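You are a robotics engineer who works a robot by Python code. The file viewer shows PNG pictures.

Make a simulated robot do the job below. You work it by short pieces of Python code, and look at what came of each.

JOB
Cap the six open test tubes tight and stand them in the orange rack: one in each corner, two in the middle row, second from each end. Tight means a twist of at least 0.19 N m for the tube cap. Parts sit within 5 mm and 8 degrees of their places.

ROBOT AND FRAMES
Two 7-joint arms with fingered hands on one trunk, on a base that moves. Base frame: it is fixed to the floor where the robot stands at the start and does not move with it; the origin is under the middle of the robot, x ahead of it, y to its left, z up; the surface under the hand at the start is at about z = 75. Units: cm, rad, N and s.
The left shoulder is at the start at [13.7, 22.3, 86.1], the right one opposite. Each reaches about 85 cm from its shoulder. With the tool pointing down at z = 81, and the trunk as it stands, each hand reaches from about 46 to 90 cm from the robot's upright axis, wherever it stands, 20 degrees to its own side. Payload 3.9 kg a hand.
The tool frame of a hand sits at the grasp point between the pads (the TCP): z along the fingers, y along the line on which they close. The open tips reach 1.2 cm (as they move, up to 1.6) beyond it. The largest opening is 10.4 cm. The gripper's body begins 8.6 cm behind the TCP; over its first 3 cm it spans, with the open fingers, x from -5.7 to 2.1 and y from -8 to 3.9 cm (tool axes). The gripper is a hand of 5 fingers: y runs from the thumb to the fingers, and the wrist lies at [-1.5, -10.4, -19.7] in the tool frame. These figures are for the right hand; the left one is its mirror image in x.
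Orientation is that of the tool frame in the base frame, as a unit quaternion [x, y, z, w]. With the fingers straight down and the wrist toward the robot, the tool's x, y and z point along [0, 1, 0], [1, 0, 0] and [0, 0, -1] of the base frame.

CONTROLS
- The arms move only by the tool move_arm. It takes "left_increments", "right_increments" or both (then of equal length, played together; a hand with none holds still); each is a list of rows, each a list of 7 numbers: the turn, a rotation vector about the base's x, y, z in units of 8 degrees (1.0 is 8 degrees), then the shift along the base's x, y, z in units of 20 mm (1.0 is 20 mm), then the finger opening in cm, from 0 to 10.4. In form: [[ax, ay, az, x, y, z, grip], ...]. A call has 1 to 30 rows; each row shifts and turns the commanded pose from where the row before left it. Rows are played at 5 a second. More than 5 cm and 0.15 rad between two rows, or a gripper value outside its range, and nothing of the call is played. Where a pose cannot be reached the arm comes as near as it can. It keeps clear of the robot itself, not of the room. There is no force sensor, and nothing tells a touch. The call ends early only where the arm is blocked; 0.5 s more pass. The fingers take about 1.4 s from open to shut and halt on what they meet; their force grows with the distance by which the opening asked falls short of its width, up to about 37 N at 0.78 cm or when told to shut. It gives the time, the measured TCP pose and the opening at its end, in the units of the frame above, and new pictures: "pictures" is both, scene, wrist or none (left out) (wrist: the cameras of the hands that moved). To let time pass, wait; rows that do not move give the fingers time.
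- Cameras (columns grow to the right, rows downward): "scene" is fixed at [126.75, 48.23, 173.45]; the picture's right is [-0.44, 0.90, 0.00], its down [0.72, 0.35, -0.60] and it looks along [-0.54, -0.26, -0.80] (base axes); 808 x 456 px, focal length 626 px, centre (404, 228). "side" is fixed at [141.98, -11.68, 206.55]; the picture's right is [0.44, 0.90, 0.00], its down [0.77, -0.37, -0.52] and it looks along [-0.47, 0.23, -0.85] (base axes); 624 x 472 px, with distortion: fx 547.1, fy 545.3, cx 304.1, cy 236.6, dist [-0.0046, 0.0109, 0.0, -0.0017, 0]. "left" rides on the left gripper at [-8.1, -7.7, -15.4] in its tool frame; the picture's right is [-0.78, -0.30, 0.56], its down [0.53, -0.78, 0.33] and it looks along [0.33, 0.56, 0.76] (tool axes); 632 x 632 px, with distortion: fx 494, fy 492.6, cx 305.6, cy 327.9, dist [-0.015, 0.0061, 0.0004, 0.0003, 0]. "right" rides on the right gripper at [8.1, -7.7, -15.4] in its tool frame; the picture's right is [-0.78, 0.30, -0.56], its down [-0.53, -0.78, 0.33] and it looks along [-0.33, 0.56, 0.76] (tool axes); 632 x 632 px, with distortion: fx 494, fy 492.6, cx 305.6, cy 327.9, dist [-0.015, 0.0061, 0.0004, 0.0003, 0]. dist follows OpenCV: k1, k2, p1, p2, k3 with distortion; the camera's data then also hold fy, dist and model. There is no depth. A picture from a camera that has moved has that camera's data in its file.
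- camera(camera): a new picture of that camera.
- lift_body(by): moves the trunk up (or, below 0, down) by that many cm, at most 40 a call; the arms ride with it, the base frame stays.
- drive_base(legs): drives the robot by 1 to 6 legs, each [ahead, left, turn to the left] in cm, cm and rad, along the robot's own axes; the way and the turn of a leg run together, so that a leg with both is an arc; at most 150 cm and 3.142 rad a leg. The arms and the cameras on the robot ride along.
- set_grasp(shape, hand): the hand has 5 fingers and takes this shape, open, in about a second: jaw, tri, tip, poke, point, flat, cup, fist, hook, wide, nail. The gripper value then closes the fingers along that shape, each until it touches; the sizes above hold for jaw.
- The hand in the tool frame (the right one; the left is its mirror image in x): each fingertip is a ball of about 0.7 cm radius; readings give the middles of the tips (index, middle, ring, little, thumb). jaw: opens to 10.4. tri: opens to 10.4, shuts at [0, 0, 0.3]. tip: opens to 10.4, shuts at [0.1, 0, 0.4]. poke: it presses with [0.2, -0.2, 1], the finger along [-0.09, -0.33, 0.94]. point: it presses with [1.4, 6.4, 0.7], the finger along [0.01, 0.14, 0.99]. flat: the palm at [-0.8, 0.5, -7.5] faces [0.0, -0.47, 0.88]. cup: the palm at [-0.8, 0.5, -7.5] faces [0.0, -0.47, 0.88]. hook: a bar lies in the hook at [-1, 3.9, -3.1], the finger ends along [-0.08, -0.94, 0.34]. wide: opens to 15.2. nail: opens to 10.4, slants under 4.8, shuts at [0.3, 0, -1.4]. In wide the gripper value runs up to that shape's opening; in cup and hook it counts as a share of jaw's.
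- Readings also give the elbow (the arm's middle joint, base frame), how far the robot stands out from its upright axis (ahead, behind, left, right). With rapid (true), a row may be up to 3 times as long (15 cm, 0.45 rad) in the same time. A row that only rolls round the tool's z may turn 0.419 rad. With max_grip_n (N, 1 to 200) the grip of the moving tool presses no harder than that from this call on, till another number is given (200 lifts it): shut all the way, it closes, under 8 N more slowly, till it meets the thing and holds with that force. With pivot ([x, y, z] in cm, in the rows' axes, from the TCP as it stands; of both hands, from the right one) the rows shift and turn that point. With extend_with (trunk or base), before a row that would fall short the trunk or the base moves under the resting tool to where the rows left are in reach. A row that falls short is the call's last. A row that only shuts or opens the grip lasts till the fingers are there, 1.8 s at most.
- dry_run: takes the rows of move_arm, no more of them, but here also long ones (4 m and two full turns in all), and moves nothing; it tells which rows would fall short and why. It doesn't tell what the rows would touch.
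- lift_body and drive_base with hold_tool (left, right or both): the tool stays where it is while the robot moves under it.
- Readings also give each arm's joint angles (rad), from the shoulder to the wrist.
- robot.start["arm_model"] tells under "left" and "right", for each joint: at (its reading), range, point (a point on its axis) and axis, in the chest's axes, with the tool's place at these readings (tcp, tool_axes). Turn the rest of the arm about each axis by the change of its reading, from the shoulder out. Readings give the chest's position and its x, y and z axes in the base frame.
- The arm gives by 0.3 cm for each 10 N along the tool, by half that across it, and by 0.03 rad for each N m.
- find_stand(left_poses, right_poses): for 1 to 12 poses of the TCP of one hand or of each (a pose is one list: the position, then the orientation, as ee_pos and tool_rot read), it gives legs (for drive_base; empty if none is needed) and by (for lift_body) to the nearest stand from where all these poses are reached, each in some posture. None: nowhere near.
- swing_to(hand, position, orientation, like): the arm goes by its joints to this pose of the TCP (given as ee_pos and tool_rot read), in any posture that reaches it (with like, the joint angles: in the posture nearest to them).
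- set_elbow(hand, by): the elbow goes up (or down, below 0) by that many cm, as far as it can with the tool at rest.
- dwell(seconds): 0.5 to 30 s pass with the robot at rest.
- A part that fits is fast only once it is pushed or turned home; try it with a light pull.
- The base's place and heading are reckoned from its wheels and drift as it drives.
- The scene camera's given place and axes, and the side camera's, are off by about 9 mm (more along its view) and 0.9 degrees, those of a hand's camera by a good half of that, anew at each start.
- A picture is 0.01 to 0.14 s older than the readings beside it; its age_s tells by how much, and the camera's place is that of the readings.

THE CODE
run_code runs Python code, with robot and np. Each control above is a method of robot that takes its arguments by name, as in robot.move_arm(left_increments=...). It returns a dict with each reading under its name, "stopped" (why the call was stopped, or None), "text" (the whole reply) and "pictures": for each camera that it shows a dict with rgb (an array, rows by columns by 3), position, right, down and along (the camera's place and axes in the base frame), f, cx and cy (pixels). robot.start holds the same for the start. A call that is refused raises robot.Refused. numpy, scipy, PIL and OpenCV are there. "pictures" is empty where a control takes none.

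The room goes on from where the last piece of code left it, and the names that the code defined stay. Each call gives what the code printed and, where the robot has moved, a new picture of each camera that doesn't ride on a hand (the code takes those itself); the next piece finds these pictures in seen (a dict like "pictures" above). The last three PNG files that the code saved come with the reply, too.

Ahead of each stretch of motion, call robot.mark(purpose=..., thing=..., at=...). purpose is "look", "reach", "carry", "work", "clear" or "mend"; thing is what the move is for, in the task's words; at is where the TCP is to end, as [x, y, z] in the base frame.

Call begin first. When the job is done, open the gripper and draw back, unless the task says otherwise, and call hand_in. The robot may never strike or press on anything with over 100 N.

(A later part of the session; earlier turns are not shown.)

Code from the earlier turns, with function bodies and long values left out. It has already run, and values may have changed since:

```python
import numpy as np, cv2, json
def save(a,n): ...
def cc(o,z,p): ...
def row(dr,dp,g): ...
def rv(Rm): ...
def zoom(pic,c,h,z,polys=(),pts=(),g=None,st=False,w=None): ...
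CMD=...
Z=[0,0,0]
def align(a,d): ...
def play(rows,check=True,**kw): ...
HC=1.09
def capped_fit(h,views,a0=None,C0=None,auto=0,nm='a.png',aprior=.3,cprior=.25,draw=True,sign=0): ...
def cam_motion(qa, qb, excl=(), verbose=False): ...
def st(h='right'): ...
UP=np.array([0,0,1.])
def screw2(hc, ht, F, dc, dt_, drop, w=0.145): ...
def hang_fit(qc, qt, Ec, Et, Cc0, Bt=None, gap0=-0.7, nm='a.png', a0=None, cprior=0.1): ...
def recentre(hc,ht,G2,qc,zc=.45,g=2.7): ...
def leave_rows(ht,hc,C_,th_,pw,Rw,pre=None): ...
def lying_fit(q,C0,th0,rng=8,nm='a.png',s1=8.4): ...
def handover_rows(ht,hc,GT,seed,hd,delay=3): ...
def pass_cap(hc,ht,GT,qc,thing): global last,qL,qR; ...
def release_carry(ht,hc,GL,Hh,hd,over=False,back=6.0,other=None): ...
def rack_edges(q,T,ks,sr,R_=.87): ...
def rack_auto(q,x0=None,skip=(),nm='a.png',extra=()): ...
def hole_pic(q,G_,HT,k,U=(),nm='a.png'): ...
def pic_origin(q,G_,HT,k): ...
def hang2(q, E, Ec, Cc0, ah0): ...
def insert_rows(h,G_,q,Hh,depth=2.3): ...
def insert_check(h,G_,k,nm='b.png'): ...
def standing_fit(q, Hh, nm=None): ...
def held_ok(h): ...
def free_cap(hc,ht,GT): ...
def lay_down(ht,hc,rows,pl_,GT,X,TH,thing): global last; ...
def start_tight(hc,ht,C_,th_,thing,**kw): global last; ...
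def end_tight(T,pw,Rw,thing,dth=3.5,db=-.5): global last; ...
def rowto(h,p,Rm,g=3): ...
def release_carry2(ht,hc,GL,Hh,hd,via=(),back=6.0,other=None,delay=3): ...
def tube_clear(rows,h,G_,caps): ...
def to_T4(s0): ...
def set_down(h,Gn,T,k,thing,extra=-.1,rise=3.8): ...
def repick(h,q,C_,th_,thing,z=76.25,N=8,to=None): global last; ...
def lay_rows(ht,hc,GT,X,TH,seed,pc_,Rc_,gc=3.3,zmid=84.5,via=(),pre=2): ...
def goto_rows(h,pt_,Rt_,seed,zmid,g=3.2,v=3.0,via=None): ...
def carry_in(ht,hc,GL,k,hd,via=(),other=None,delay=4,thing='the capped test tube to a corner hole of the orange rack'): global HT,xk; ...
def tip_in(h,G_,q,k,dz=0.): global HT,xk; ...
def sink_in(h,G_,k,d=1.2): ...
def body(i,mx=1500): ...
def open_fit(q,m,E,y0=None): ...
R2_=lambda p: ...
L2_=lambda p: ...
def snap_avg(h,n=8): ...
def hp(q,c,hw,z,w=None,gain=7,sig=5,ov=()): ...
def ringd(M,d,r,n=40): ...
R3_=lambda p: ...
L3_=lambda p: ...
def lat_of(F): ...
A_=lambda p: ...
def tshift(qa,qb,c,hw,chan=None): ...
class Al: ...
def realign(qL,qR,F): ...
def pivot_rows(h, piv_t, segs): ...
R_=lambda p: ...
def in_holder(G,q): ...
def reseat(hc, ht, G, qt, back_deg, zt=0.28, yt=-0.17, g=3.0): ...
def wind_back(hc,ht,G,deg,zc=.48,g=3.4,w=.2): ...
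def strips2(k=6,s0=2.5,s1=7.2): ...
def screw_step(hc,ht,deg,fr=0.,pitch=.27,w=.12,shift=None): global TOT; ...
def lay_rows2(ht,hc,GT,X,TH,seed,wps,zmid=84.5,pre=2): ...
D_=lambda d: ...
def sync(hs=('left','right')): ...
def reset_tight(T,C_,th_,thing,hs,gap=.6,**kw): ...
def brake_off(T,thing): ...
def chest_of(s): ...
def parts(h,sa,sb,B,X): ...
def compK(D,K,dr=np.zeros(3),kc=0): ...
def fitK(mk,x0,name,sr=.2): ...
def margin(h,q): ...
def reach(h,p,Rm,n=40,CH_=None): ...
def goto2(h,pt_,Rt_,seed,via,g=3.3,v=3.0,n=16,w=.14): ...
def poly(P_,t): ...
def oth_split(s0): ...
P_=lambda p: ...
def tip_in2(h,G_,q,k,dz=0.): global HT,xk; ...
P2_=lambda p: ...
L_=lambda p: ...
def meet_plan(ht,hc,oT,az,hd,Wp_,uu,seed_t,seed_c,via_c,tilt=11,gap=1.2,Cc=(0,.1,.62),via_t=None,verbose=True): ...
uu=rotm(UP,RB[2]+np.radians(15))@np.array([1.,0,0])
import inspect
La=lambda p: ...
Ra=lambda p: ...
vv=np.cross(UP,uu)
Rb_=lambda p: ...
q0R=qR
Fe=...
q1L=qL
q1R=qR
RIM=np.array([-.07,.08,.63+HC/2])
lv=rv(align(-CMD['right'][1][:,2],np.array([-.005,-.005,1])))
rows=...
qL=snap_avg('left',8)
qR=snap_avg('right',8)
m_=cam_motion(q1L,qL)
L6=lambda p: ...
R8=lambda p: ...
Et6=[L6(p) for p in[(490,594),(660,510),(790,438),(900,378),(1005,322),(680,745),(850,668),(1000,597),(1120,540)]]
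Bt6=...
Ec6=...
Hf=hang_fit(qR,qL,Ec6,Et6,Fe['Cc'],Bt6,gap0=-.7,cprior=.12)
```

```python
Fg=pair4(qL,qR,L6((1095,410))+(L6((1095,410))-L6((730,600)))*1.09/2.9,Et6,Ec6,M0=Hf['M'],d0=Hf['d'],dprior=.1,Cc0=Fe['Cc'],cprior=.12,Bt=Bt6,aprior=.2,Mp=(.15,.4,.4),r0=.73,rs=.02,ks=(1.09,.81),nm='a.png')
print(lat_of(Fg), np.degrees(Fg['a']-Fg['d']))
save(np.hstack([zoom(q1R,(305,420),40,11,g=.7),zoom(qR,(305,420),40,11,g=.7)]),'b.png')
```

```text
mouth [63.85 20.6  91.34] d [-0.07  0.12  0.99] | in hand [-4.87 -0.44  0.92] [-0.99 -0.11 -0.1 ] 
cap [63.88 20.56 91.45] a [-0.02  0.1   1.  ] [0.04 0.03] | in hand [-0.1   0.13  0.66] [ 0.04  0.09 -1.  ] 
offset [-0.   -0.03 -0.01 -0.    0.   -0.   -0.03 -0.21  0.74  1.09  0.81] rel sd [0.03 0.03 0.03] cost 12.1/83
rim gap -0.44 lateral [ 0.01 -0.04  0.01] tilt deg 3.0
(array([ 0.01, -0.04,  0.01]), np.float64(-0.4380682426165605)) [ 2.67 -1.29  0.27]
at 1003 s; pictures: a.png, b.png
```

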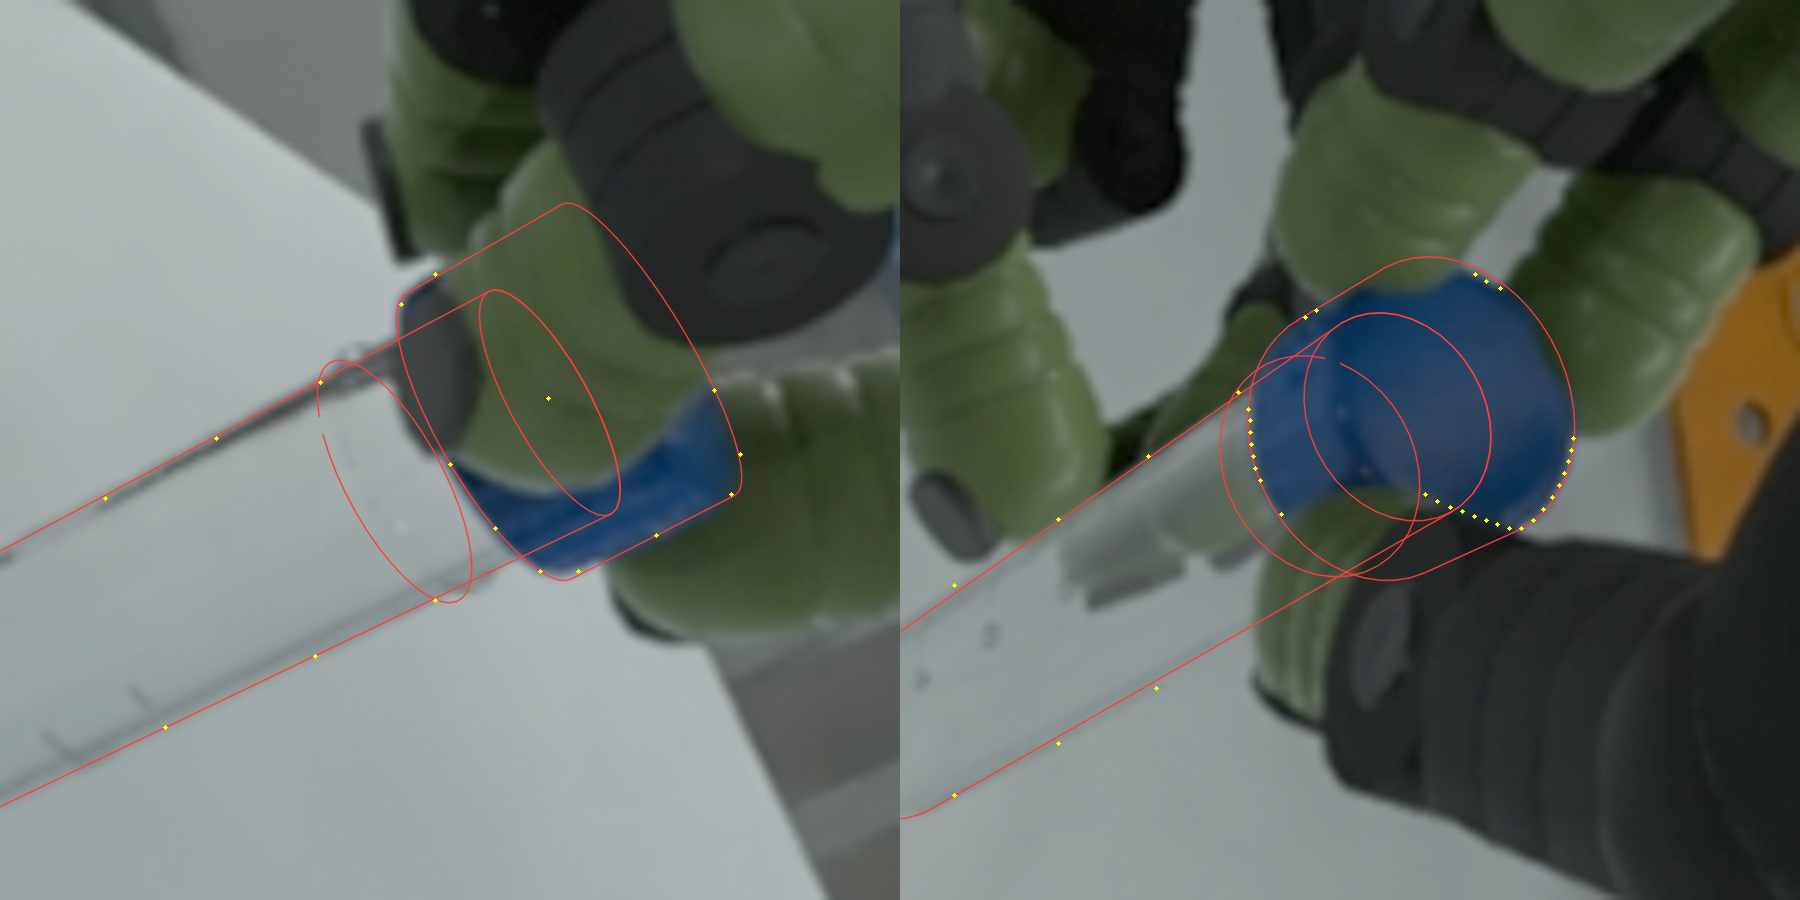

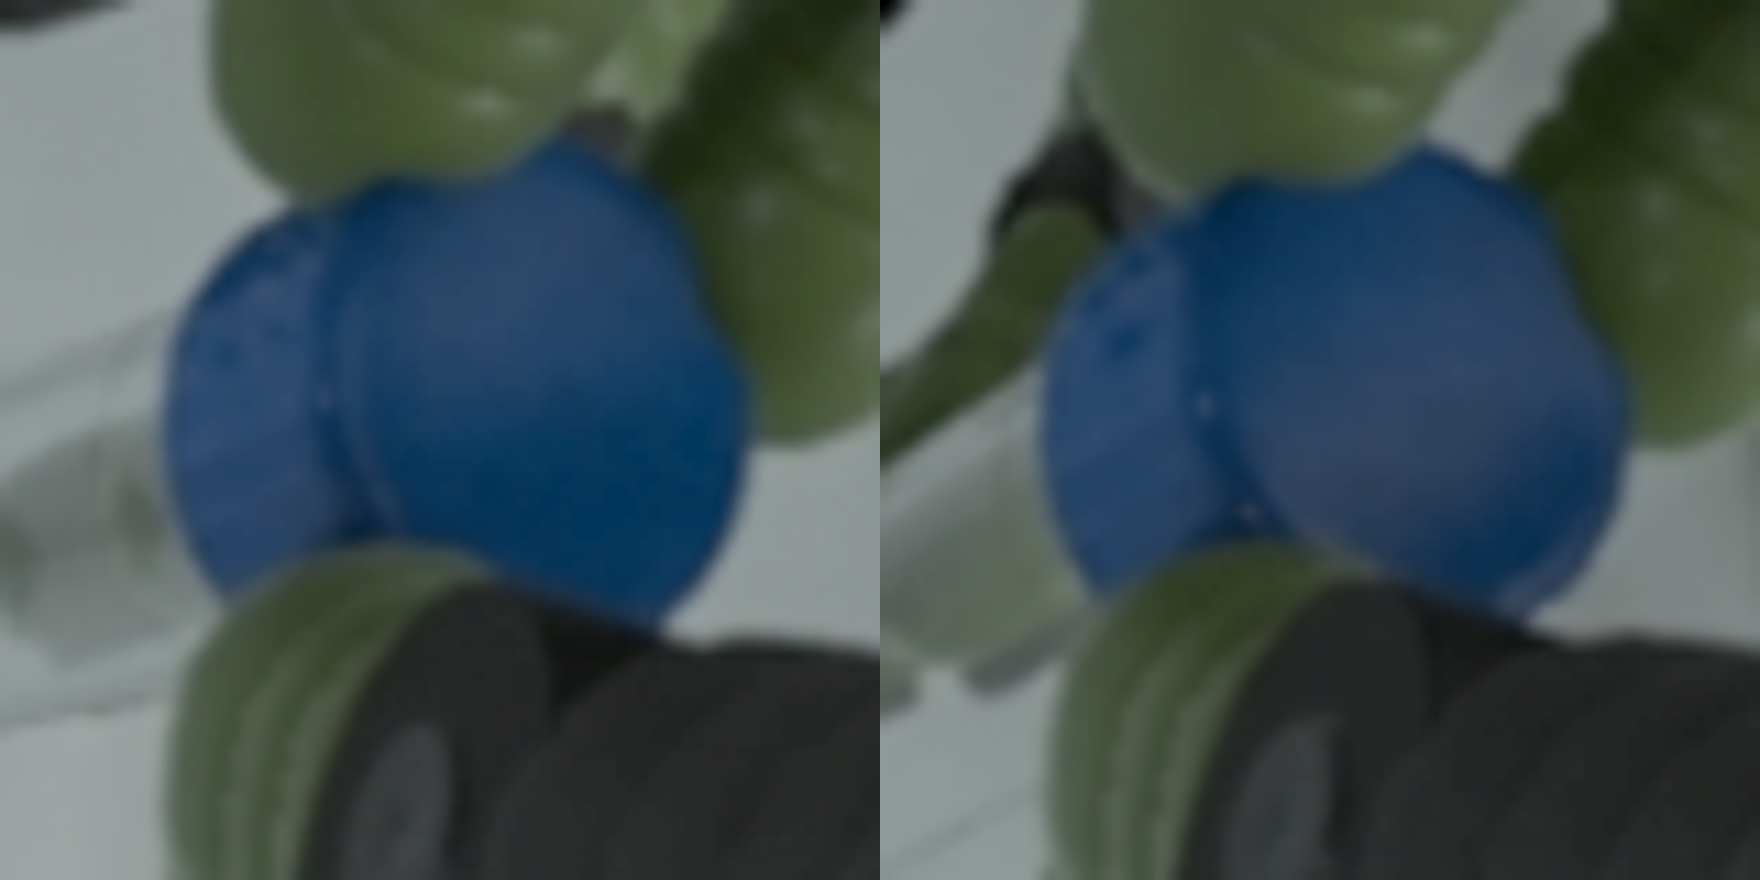

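```python
q2L=qL; q2R=qR
F=dict(Fg); F['d']=np.array([-.06,.115,.99]); F['d']/=np.linalg.norm(F['d']); F['Cc']=np.array([-.09,.12,.66]); F['Mt']=Hf['Mt']
robot.mark(purpose='work',thing='start the fifth cap on the thread',at=[float(v) for v in CMD['right'][0]])
rows=screw2('right','left',F,25,0,.1,w=.09); play(rows,free=False); TOT=25
qL=snap_avg('left',8); qR=snap_avg('right',8); m_=cam_motion(q2L,qL); print(m_); st('left'); st('right')
save(np.vstack([zoom(q2L,(385,385),55,8,g=.7,w=115),zoom(qL,(385,385),55,8,g=.7,w=115)]),'a.png'); save(zoom(qR,(275,430),70,8,g=.7,w=110),'b.png')
```

```text
right err [0.01 0.06 0.08] [-0.01  0.   -0.01]
[-0.25 -0.28 -0.48  0.02 -0.16  0.01]
   left w 0.39 I [-0.84, 0.59, 0.24] M [0.87, 0.64, 0.35] T [-0.05, -0.42, 0.07]
   right w 0.9 I [0.89, 1.09, 0.41] M [-0.99, 1.18, 0.45] T [-0.25, -1.36, 0.29]
at 1005 s; pictures: scene, side, a.png, b.png
```

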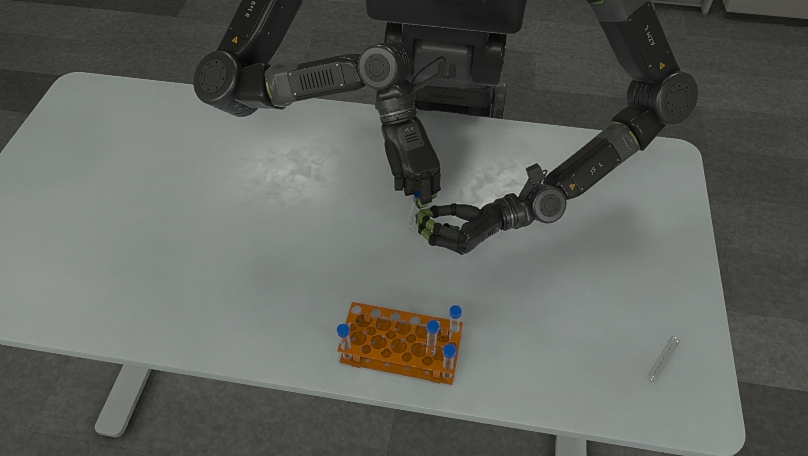

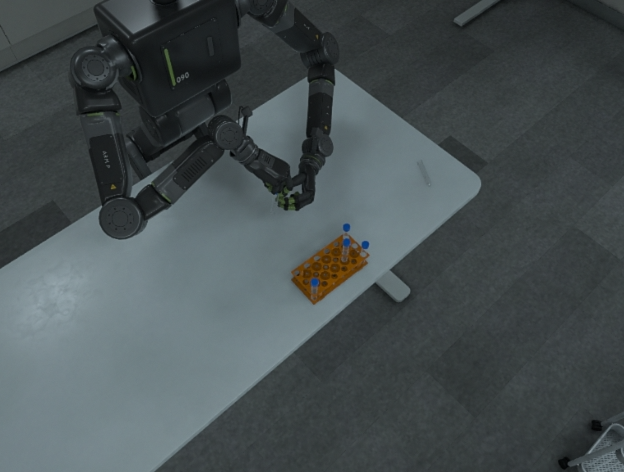

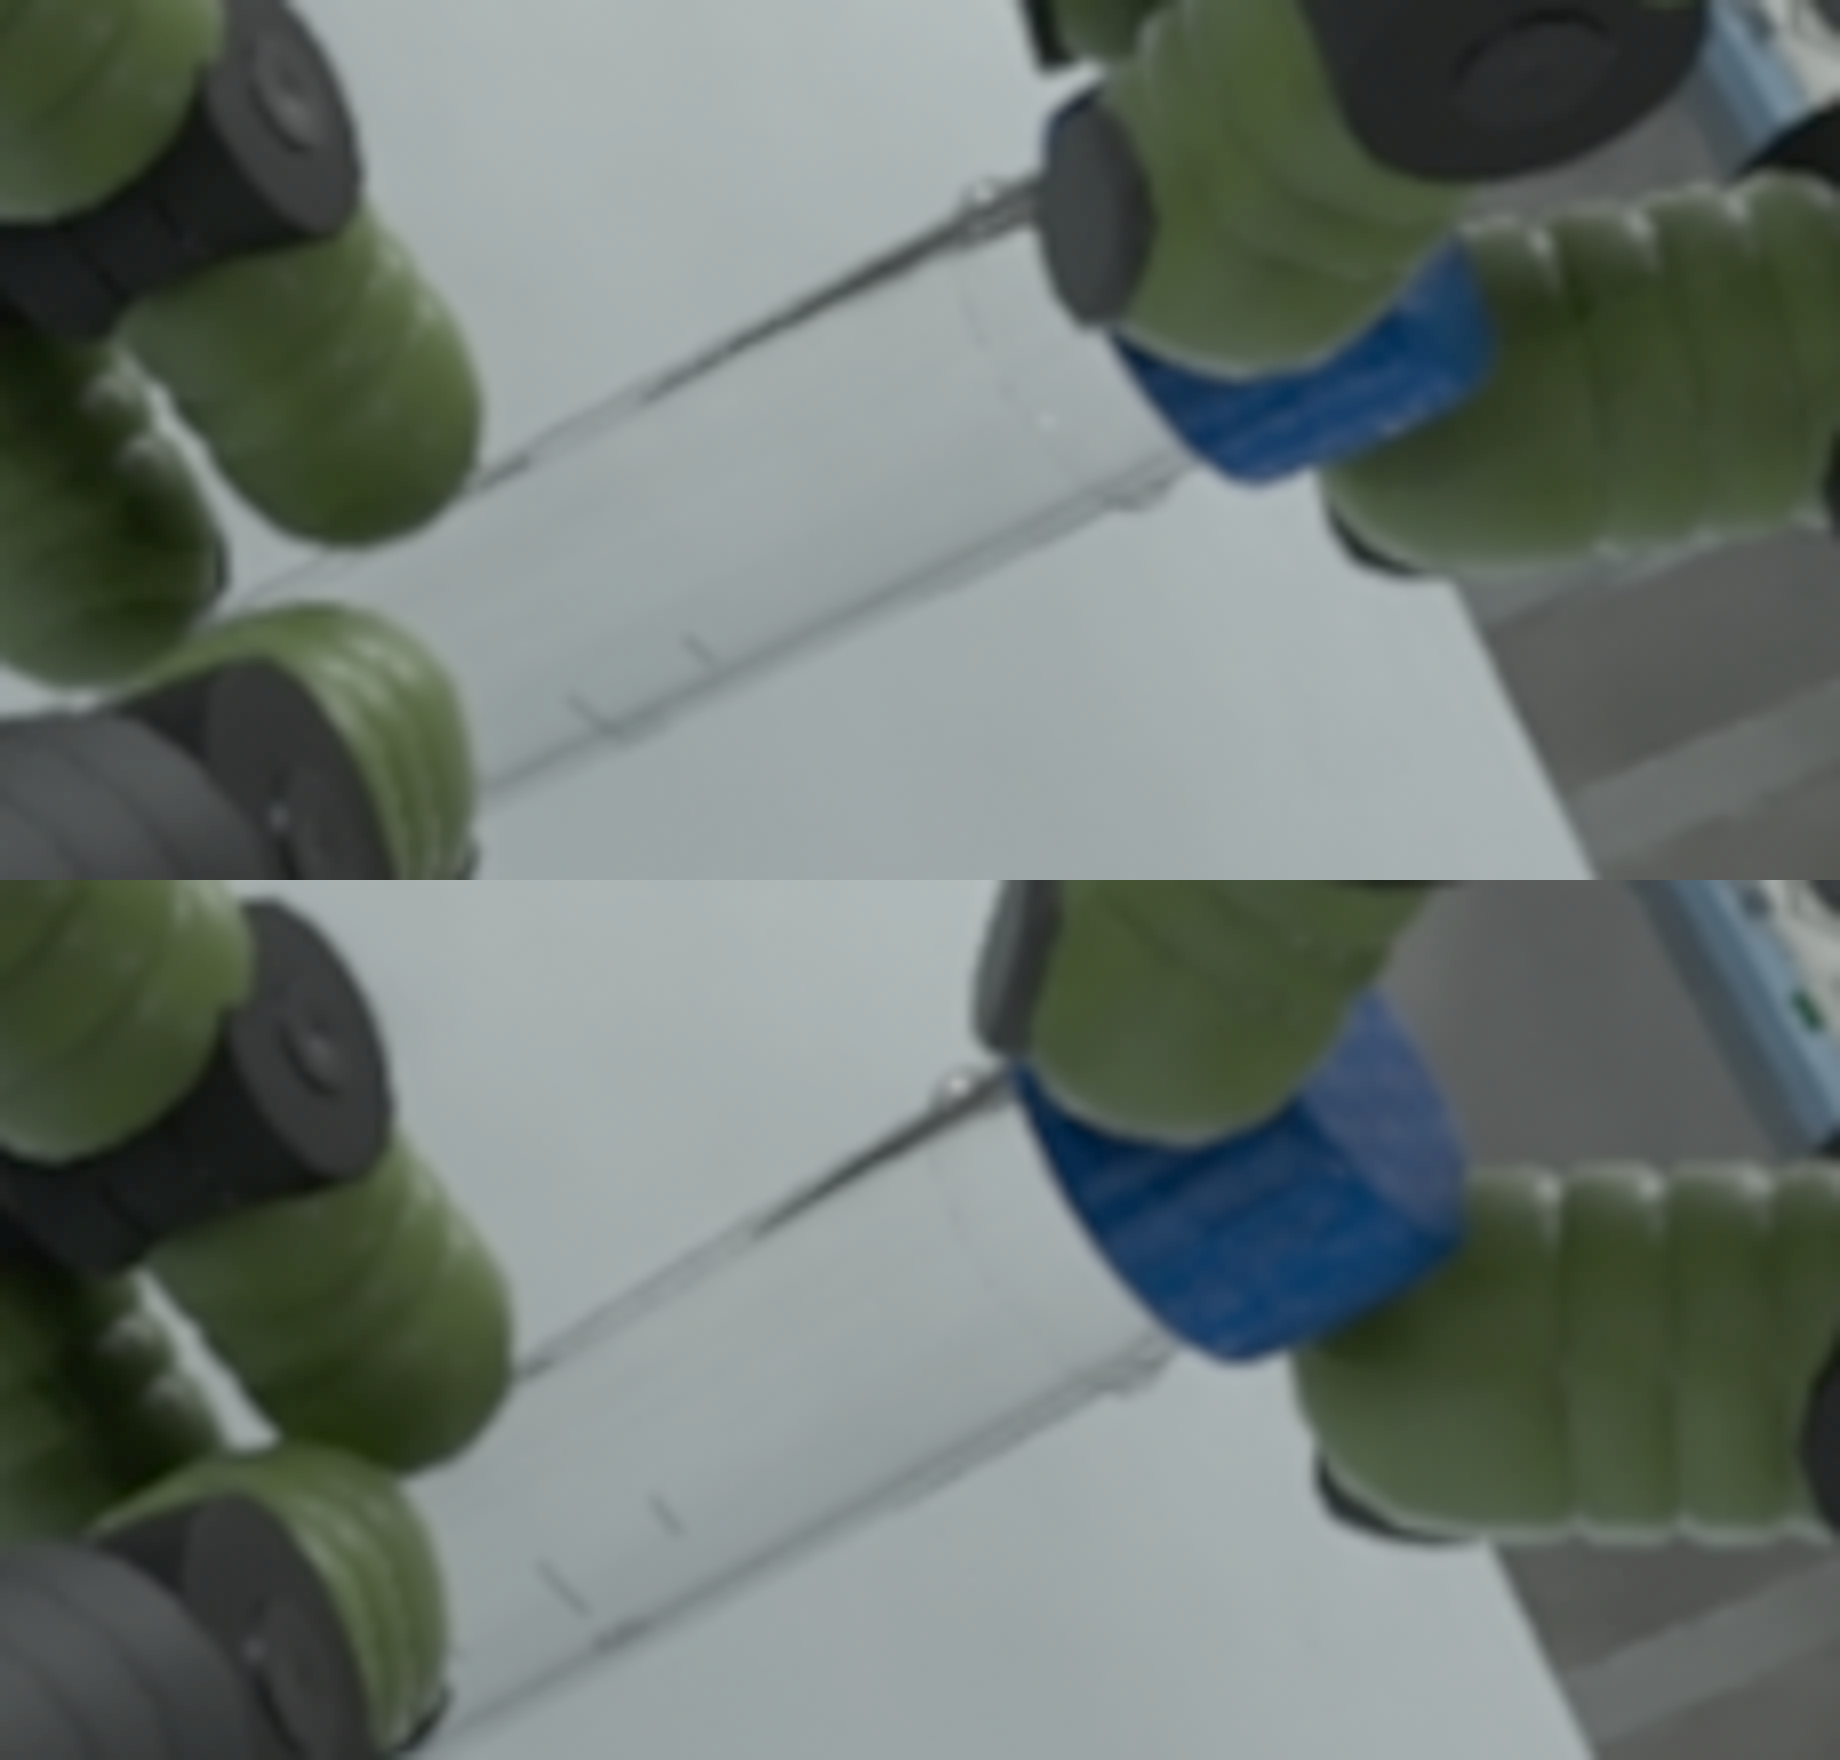

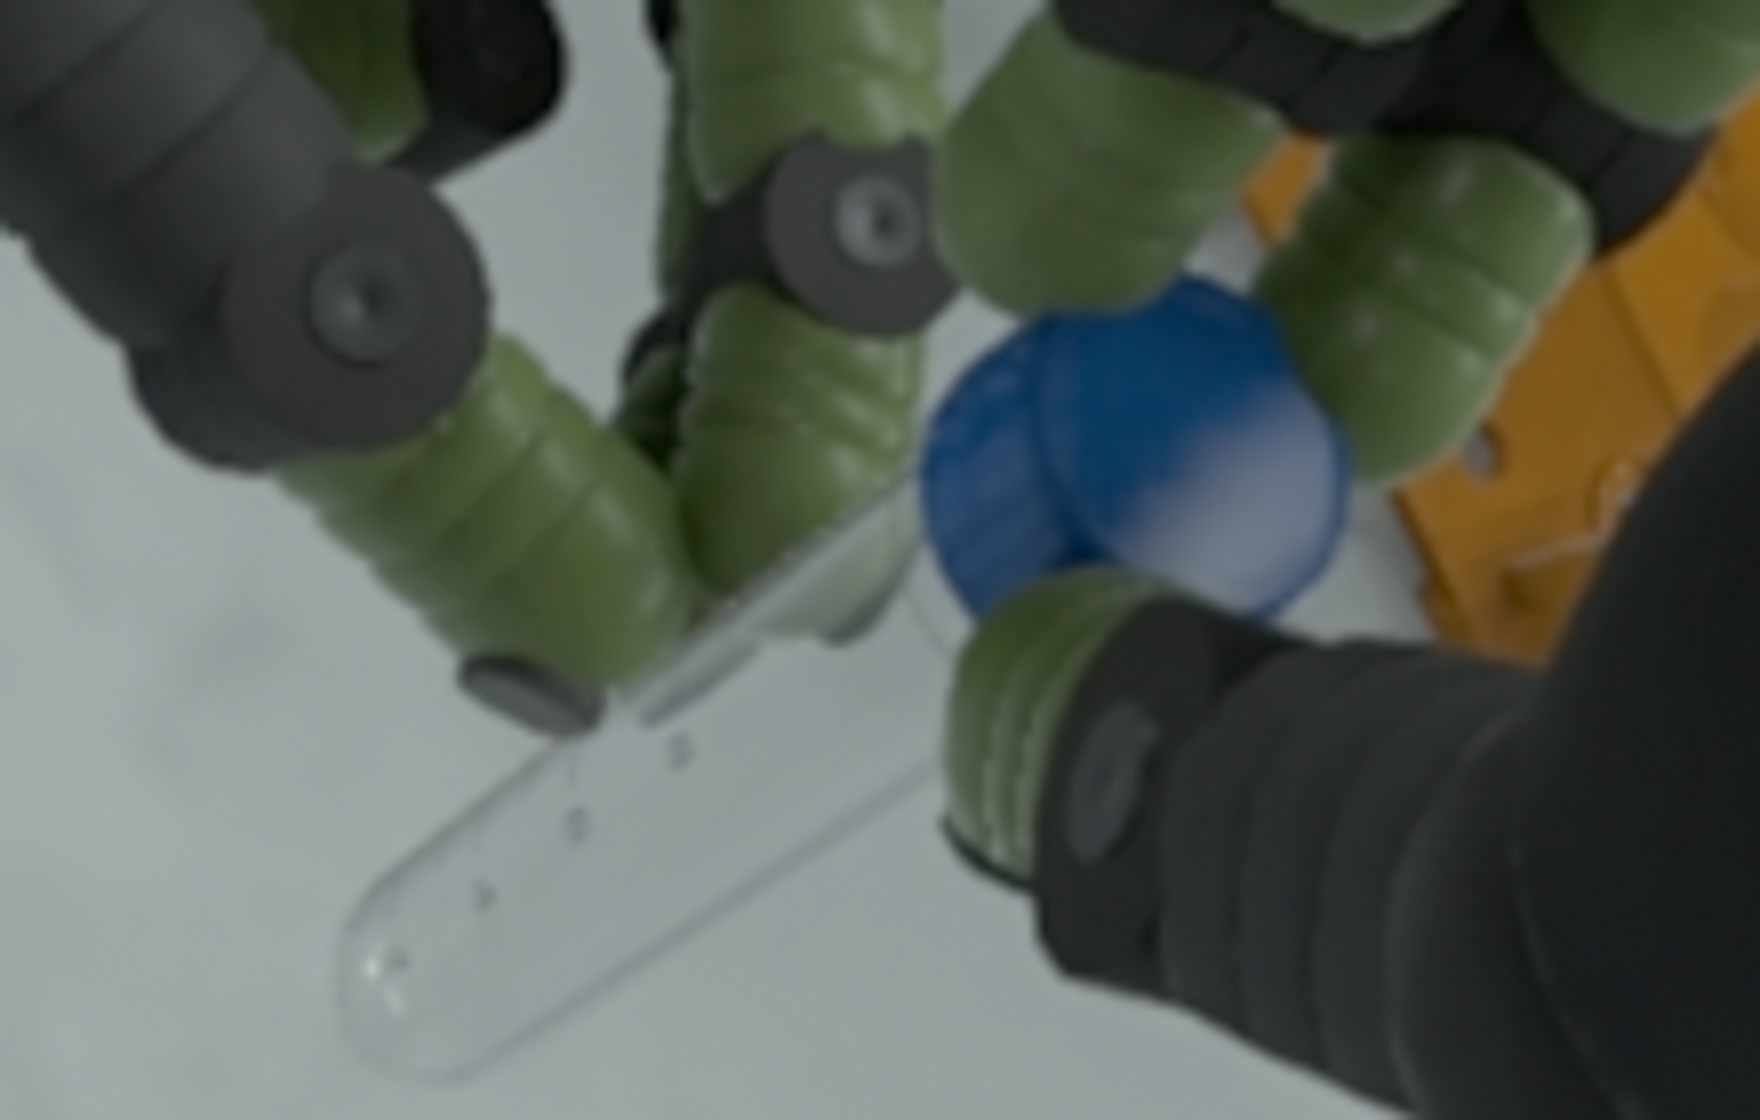

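```python
L8=lambda p:cc((270,330),8,(p[0],p[1]-880))
Et7=[L8(p) for p in[(530,1358),(650,1288),(780,1210),(900,1135),(470,1745),(650,1648),(850,1540),(1060,1420)]]
Bt7=[L8(p) for p in[(1008,1068),(1040,1160),(1090,1245),(1150,1320),(1215,1362),(1270,1360),(1370,1305),(1465,1245),(1470,1175),(1435,1085),(1378,990)]]
Ec7=[R8(p) for p in[(400,868),(480,800),(560,738),(760,587),(890,487),(337,965),(355,1040),(430,1085),(520,1052),(680,938),(900,785)]]
Hf2=hang_fit(qR,qL,Ec7,Et7,Hf['Cc'],Bt7,gap0=-.65,cprior=.12)
X0=Hf2['X0']; dt_=Hf2['dt']
for nm_,k in(('I',0),('M',1),('T',4)):
    t=np.array(qL['state']['left_fingertips'][k]); e=t-X0; print(nm_,np.linalg.norm(e-dt_*(e@dt_)))
X0=Hf['X0']; dt_=Hf['dt']
for nm_,k in(('I',0),('M',1),('T',4)):
    t=np.array(q2L['state']['left_fingertips'][k]); e=t-X0; print('before',nm_,np.linalg.norm(e-dt_*(e@dt_)))
print(cam_motion(q1L,qL), qL['tool'][1][:,2])
```

```text
cap [64.02 20.58 91.38] a [-0.04  0.17  0.98] gap -0.53 in cap hand [-0.21  0.11  0.74] [ 0.11  0.15 -0.98] 
in holder: mouth [-4.83 -0.29  1.14] [-0.99 -0.08 -0.14] axis at x=0 [0.   0.1  1.84] off [0.03 0.2  0.06] cost 19.6/72
I 1.573304200555252
M 1.6735109653008435
T 1.815657634987761
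before I 1.505136411772343
before M 1.5904496978806442
before T 1.6795539286201666
[ 0.3   0.31  0.48 -0.13  0.39  0.08] [ 0.13 -0.99  0.03]
at 1005 s; pictures: a.png
```

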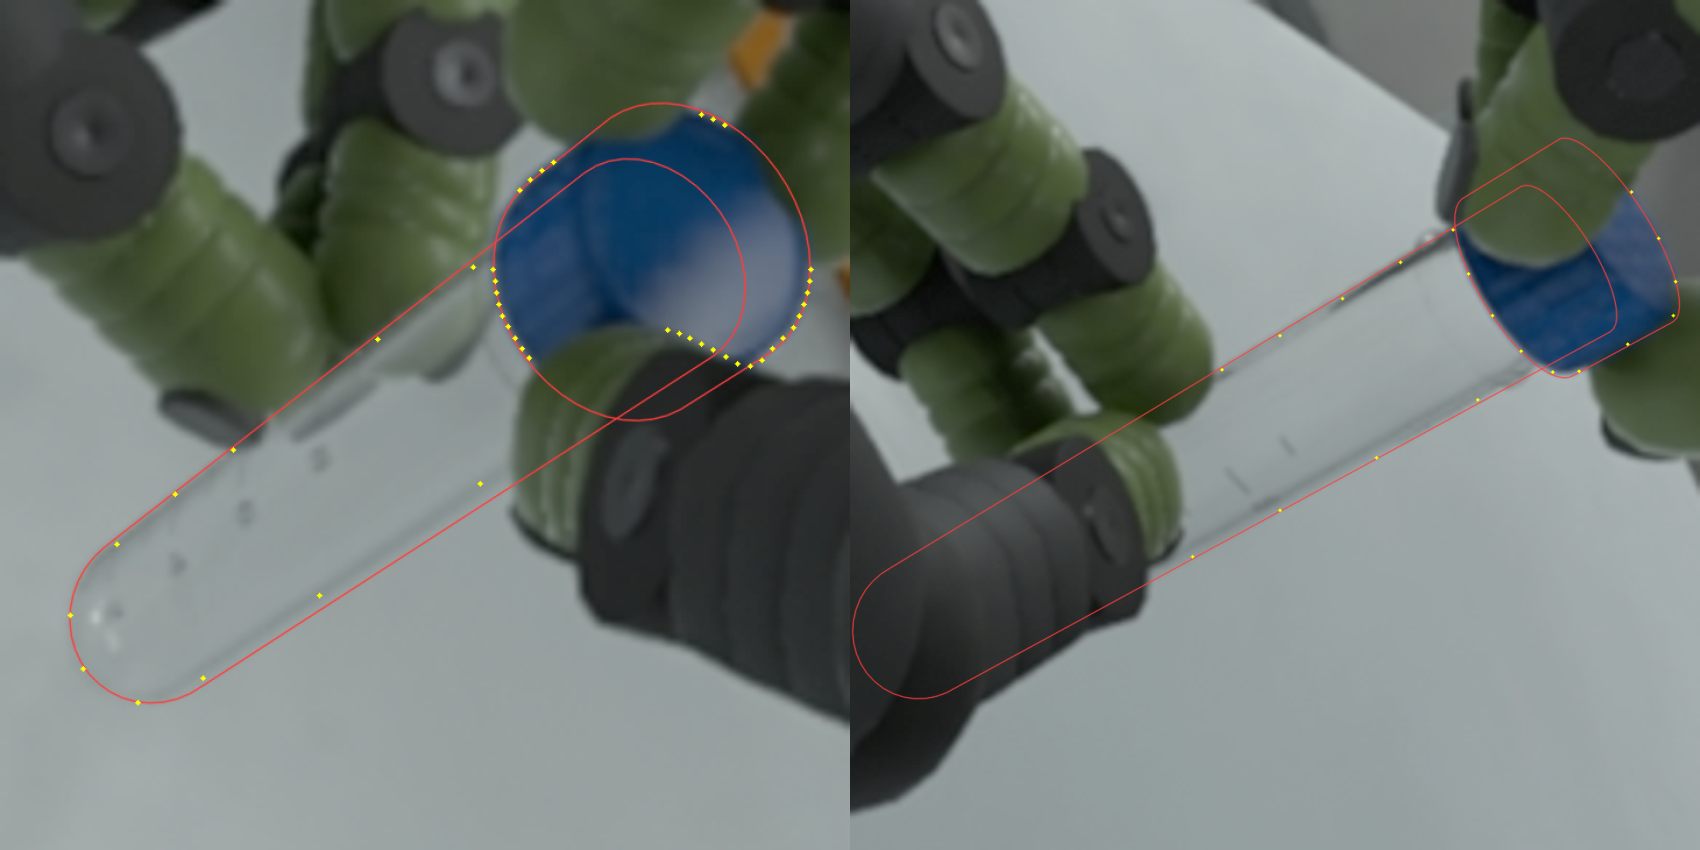

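```python
qRa=snap_avg('right',24); qLa=snap_avg('left',24)
def capview(q,c=(303,418),hw=32,z=14):
    A=q.get('rgbf',q['rgb']).astype(np.float32); x0,y0=c[0]-hw,c[1]-hw; A=A[y0:y0+2*hw,x0:x0+2*hw]
    g=A[...,0]*.6+A[...,1]*.3+A[...,2]*.3; hpass=g-cv2.GaussianBlur(g,(0,0),2.5)
    B=np.clip(128+hpass*14,0,255); B=cv2.resize(B,None,fx=z,fy=z,interpolation=cv2.INTER_CUBIC).clip(0,255).astype(np.uint8); return np.dstack([B]*3)
save(np.vstack([np.hstack([capview(q0R),capview(q1R)]),np.hstack([capview(q2R),capview(qRa)])]),'a.png')
save(zoom(qRa,(303,418),36,22,g=.6),'b.png')
```

```text
at 1005 s; pictures: a.png, b.png
```

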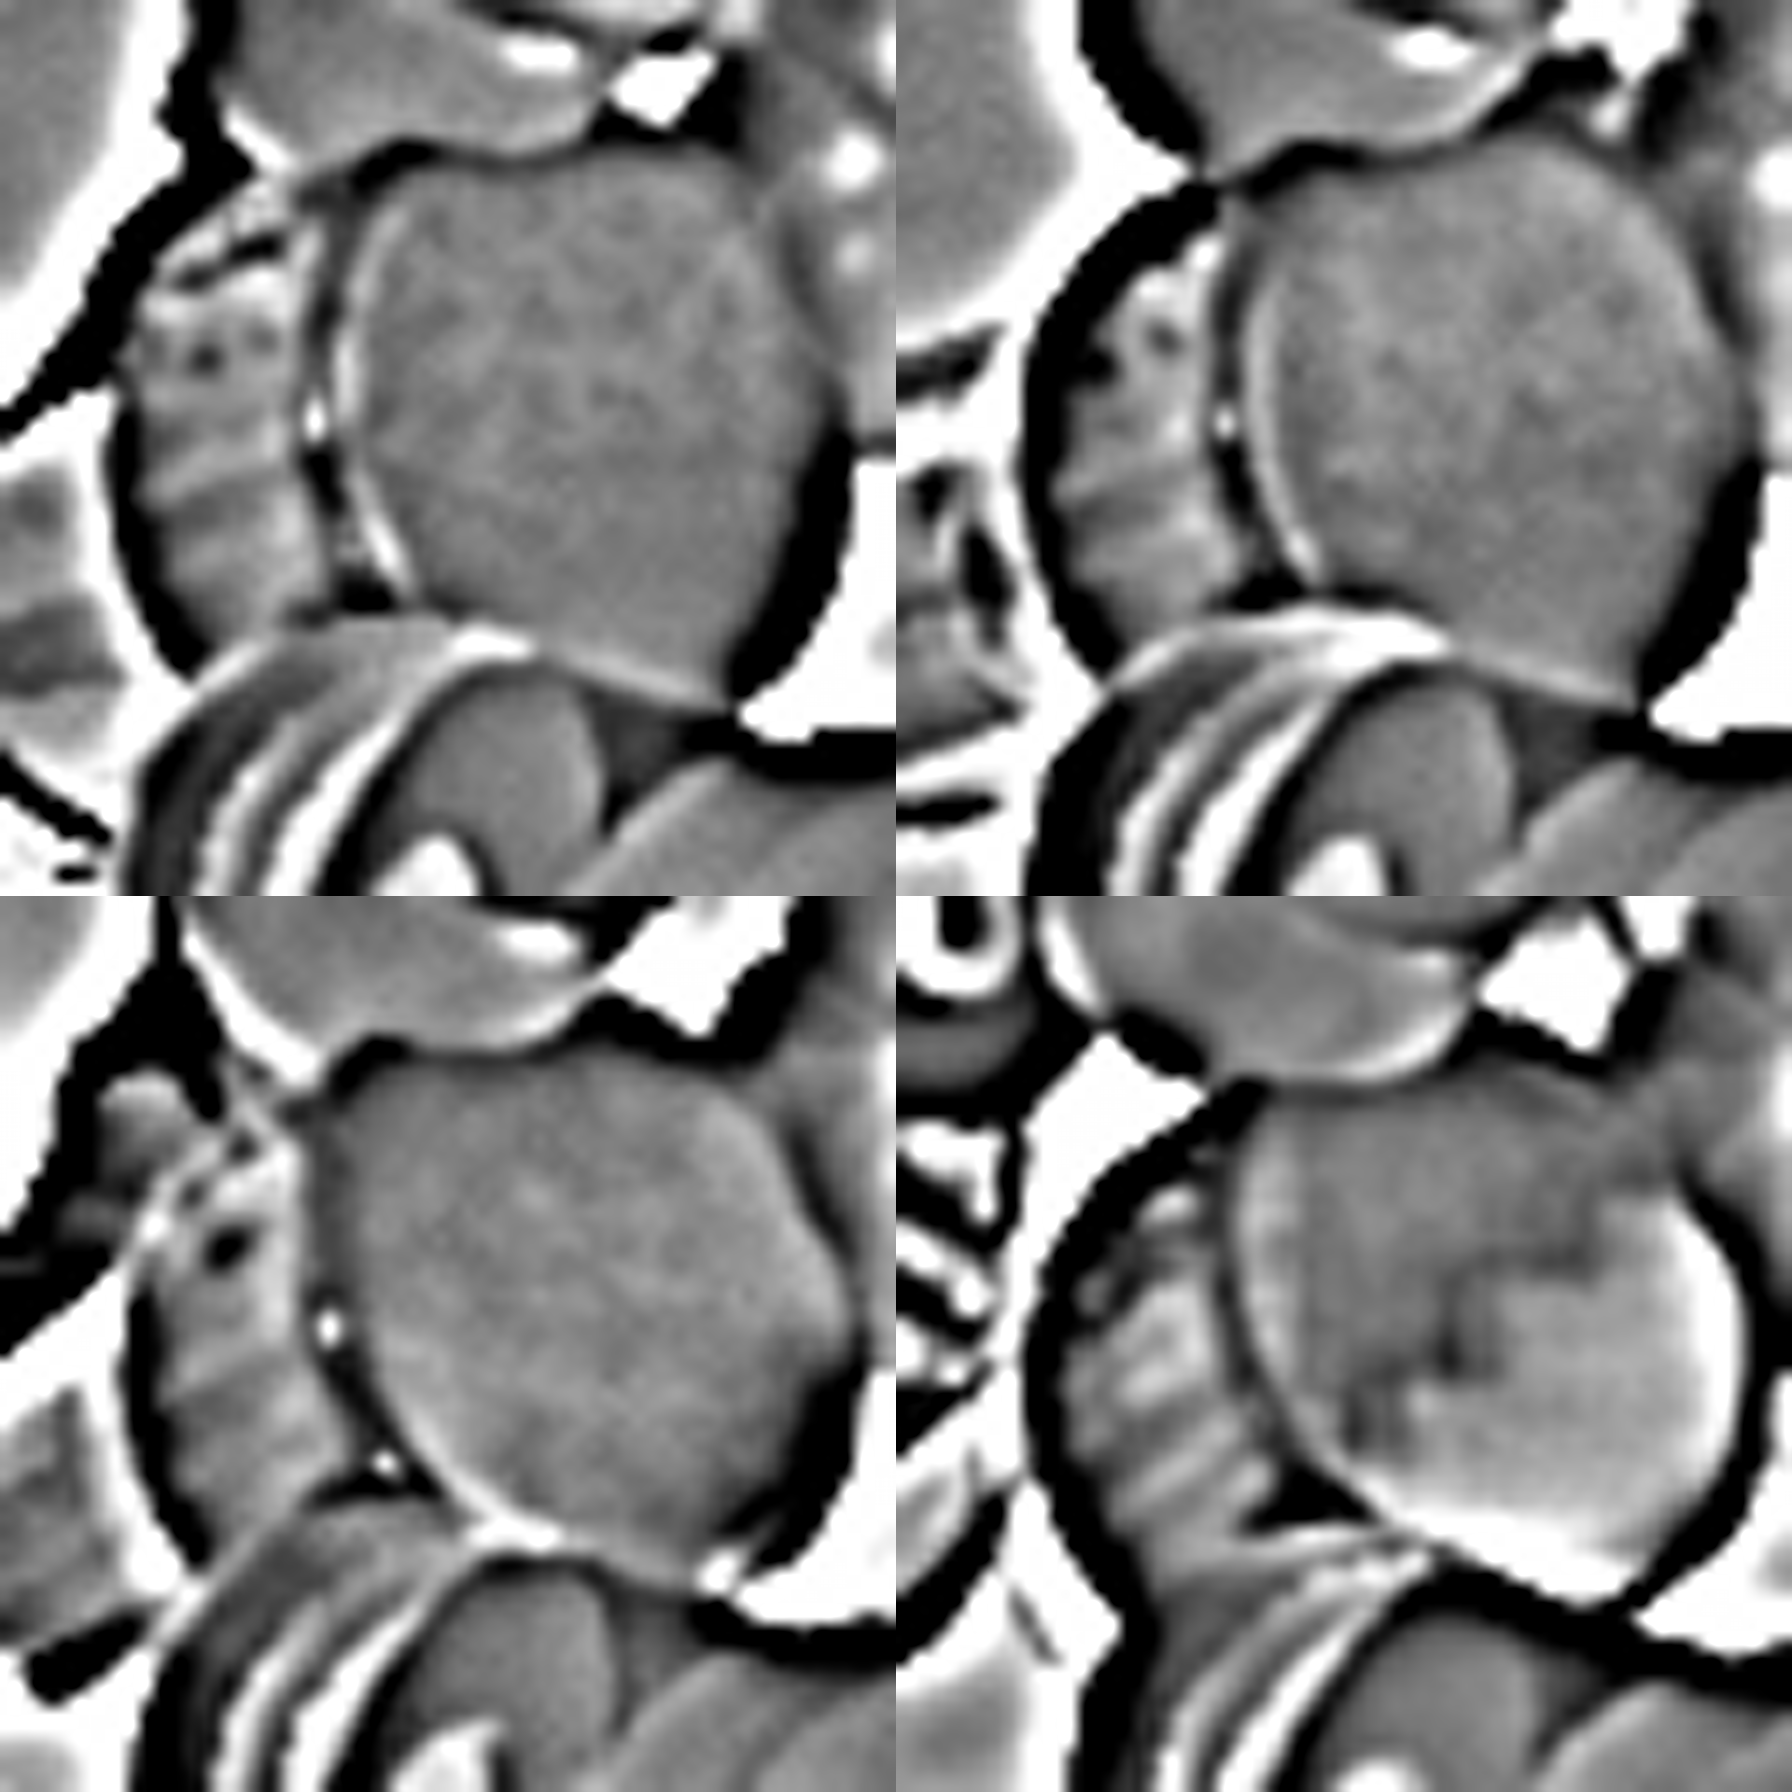

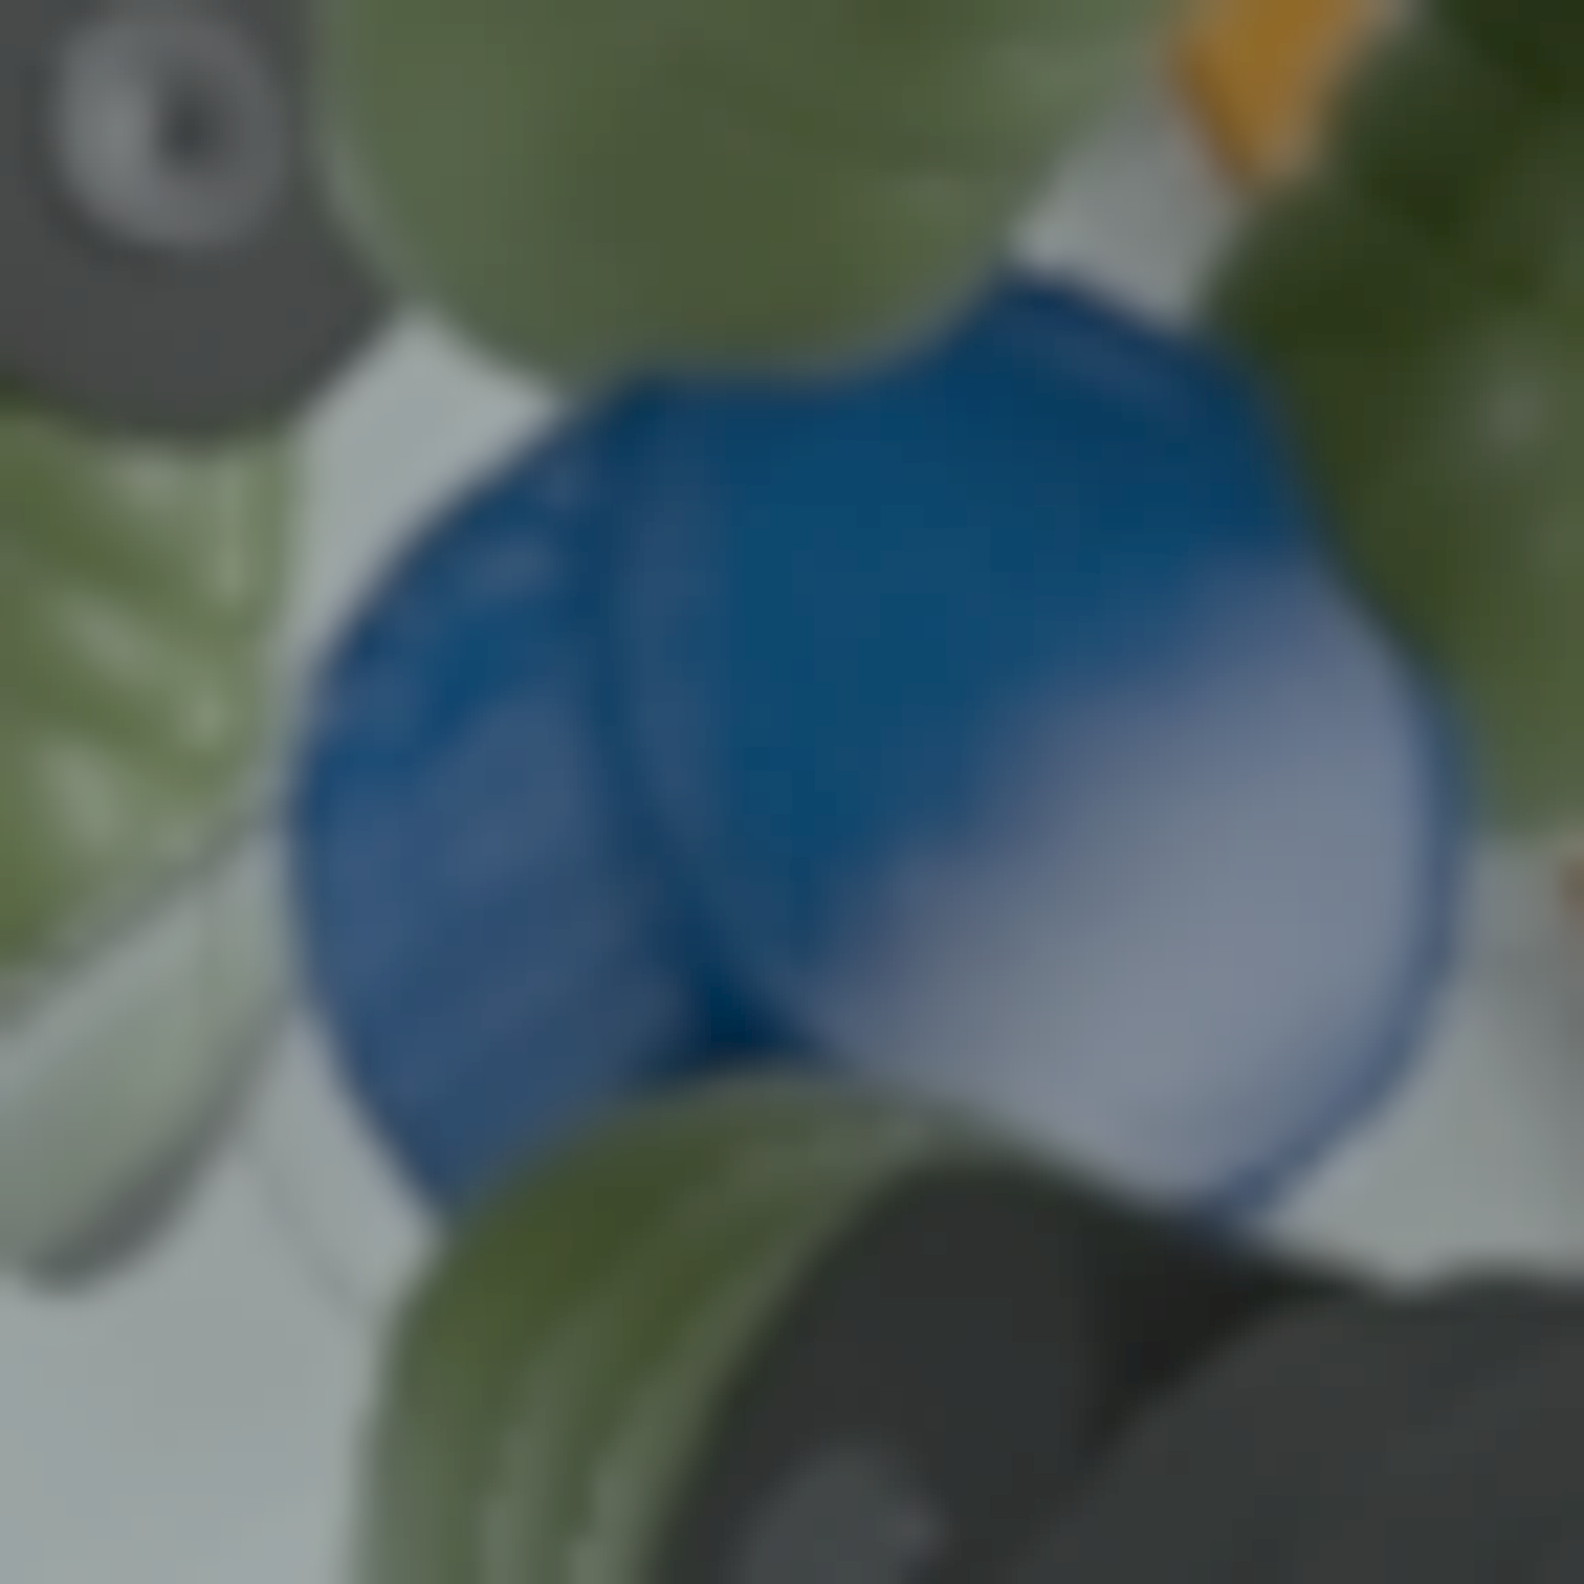

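```python
robot.mark(purpose='mend',thing='fifth tube slid out of the pinch: grip it anew, deeper',at=[float(v) for v in CMD['left'][0]])
play({'left':[row(Z,Z,3.1)]},free=False)
qL=snap_avg('left',6); qR=snap_avg('right',6); st('left'); st('right')
save(np.hstack([zoom(qL,(370,400),95,4,g=.7,w=130),zoom(qR,(275,440),95,4,g=.7,w=100)]),'b.png')
G=capped_fit('right',[(qR,None),(qL,None)],a0=-Hf2['ac'],C0=Hf2['Cc'],cprior=.12,aprior=.06,auto=2); in_holder(G,qL)
```

```text
left err [ 0.04 -0.06 -0.08] [ 0.    0.01 -0.  ]
   left w 2.95 I [-0.91, 2.33, 0.41] M [0.86, 2.13, 0.45] T [0.01, -2.25, 0.3]
   right w 0.9 I [0.89, 1.09, 0.41] M [-1.02, 1.12, 0.23] T [0.06, -1.46, 0.3]
cap in hand [-0.13  0.07  0.71] axis in hand [-0.03 -0.03  1.  ] sd [0.04 0.04 0.07 0.01 0.  ] 
  C [63.96 20.66 91.39] a [-0.06  0.03  1.  ] (3.9 deg off vertical) bottom [64.53 20.39 82.01] off [ 0.1  -0.01  0.05 -0.24  0.11] cost 10.6/109
tube at the pads [0.   0.2  0.84] cap [-4.87 -0.39  0.81] axis [-0.99 -0.12 -0.01]
at 1007 s; pictures: scene, side, b.png, a.png
```

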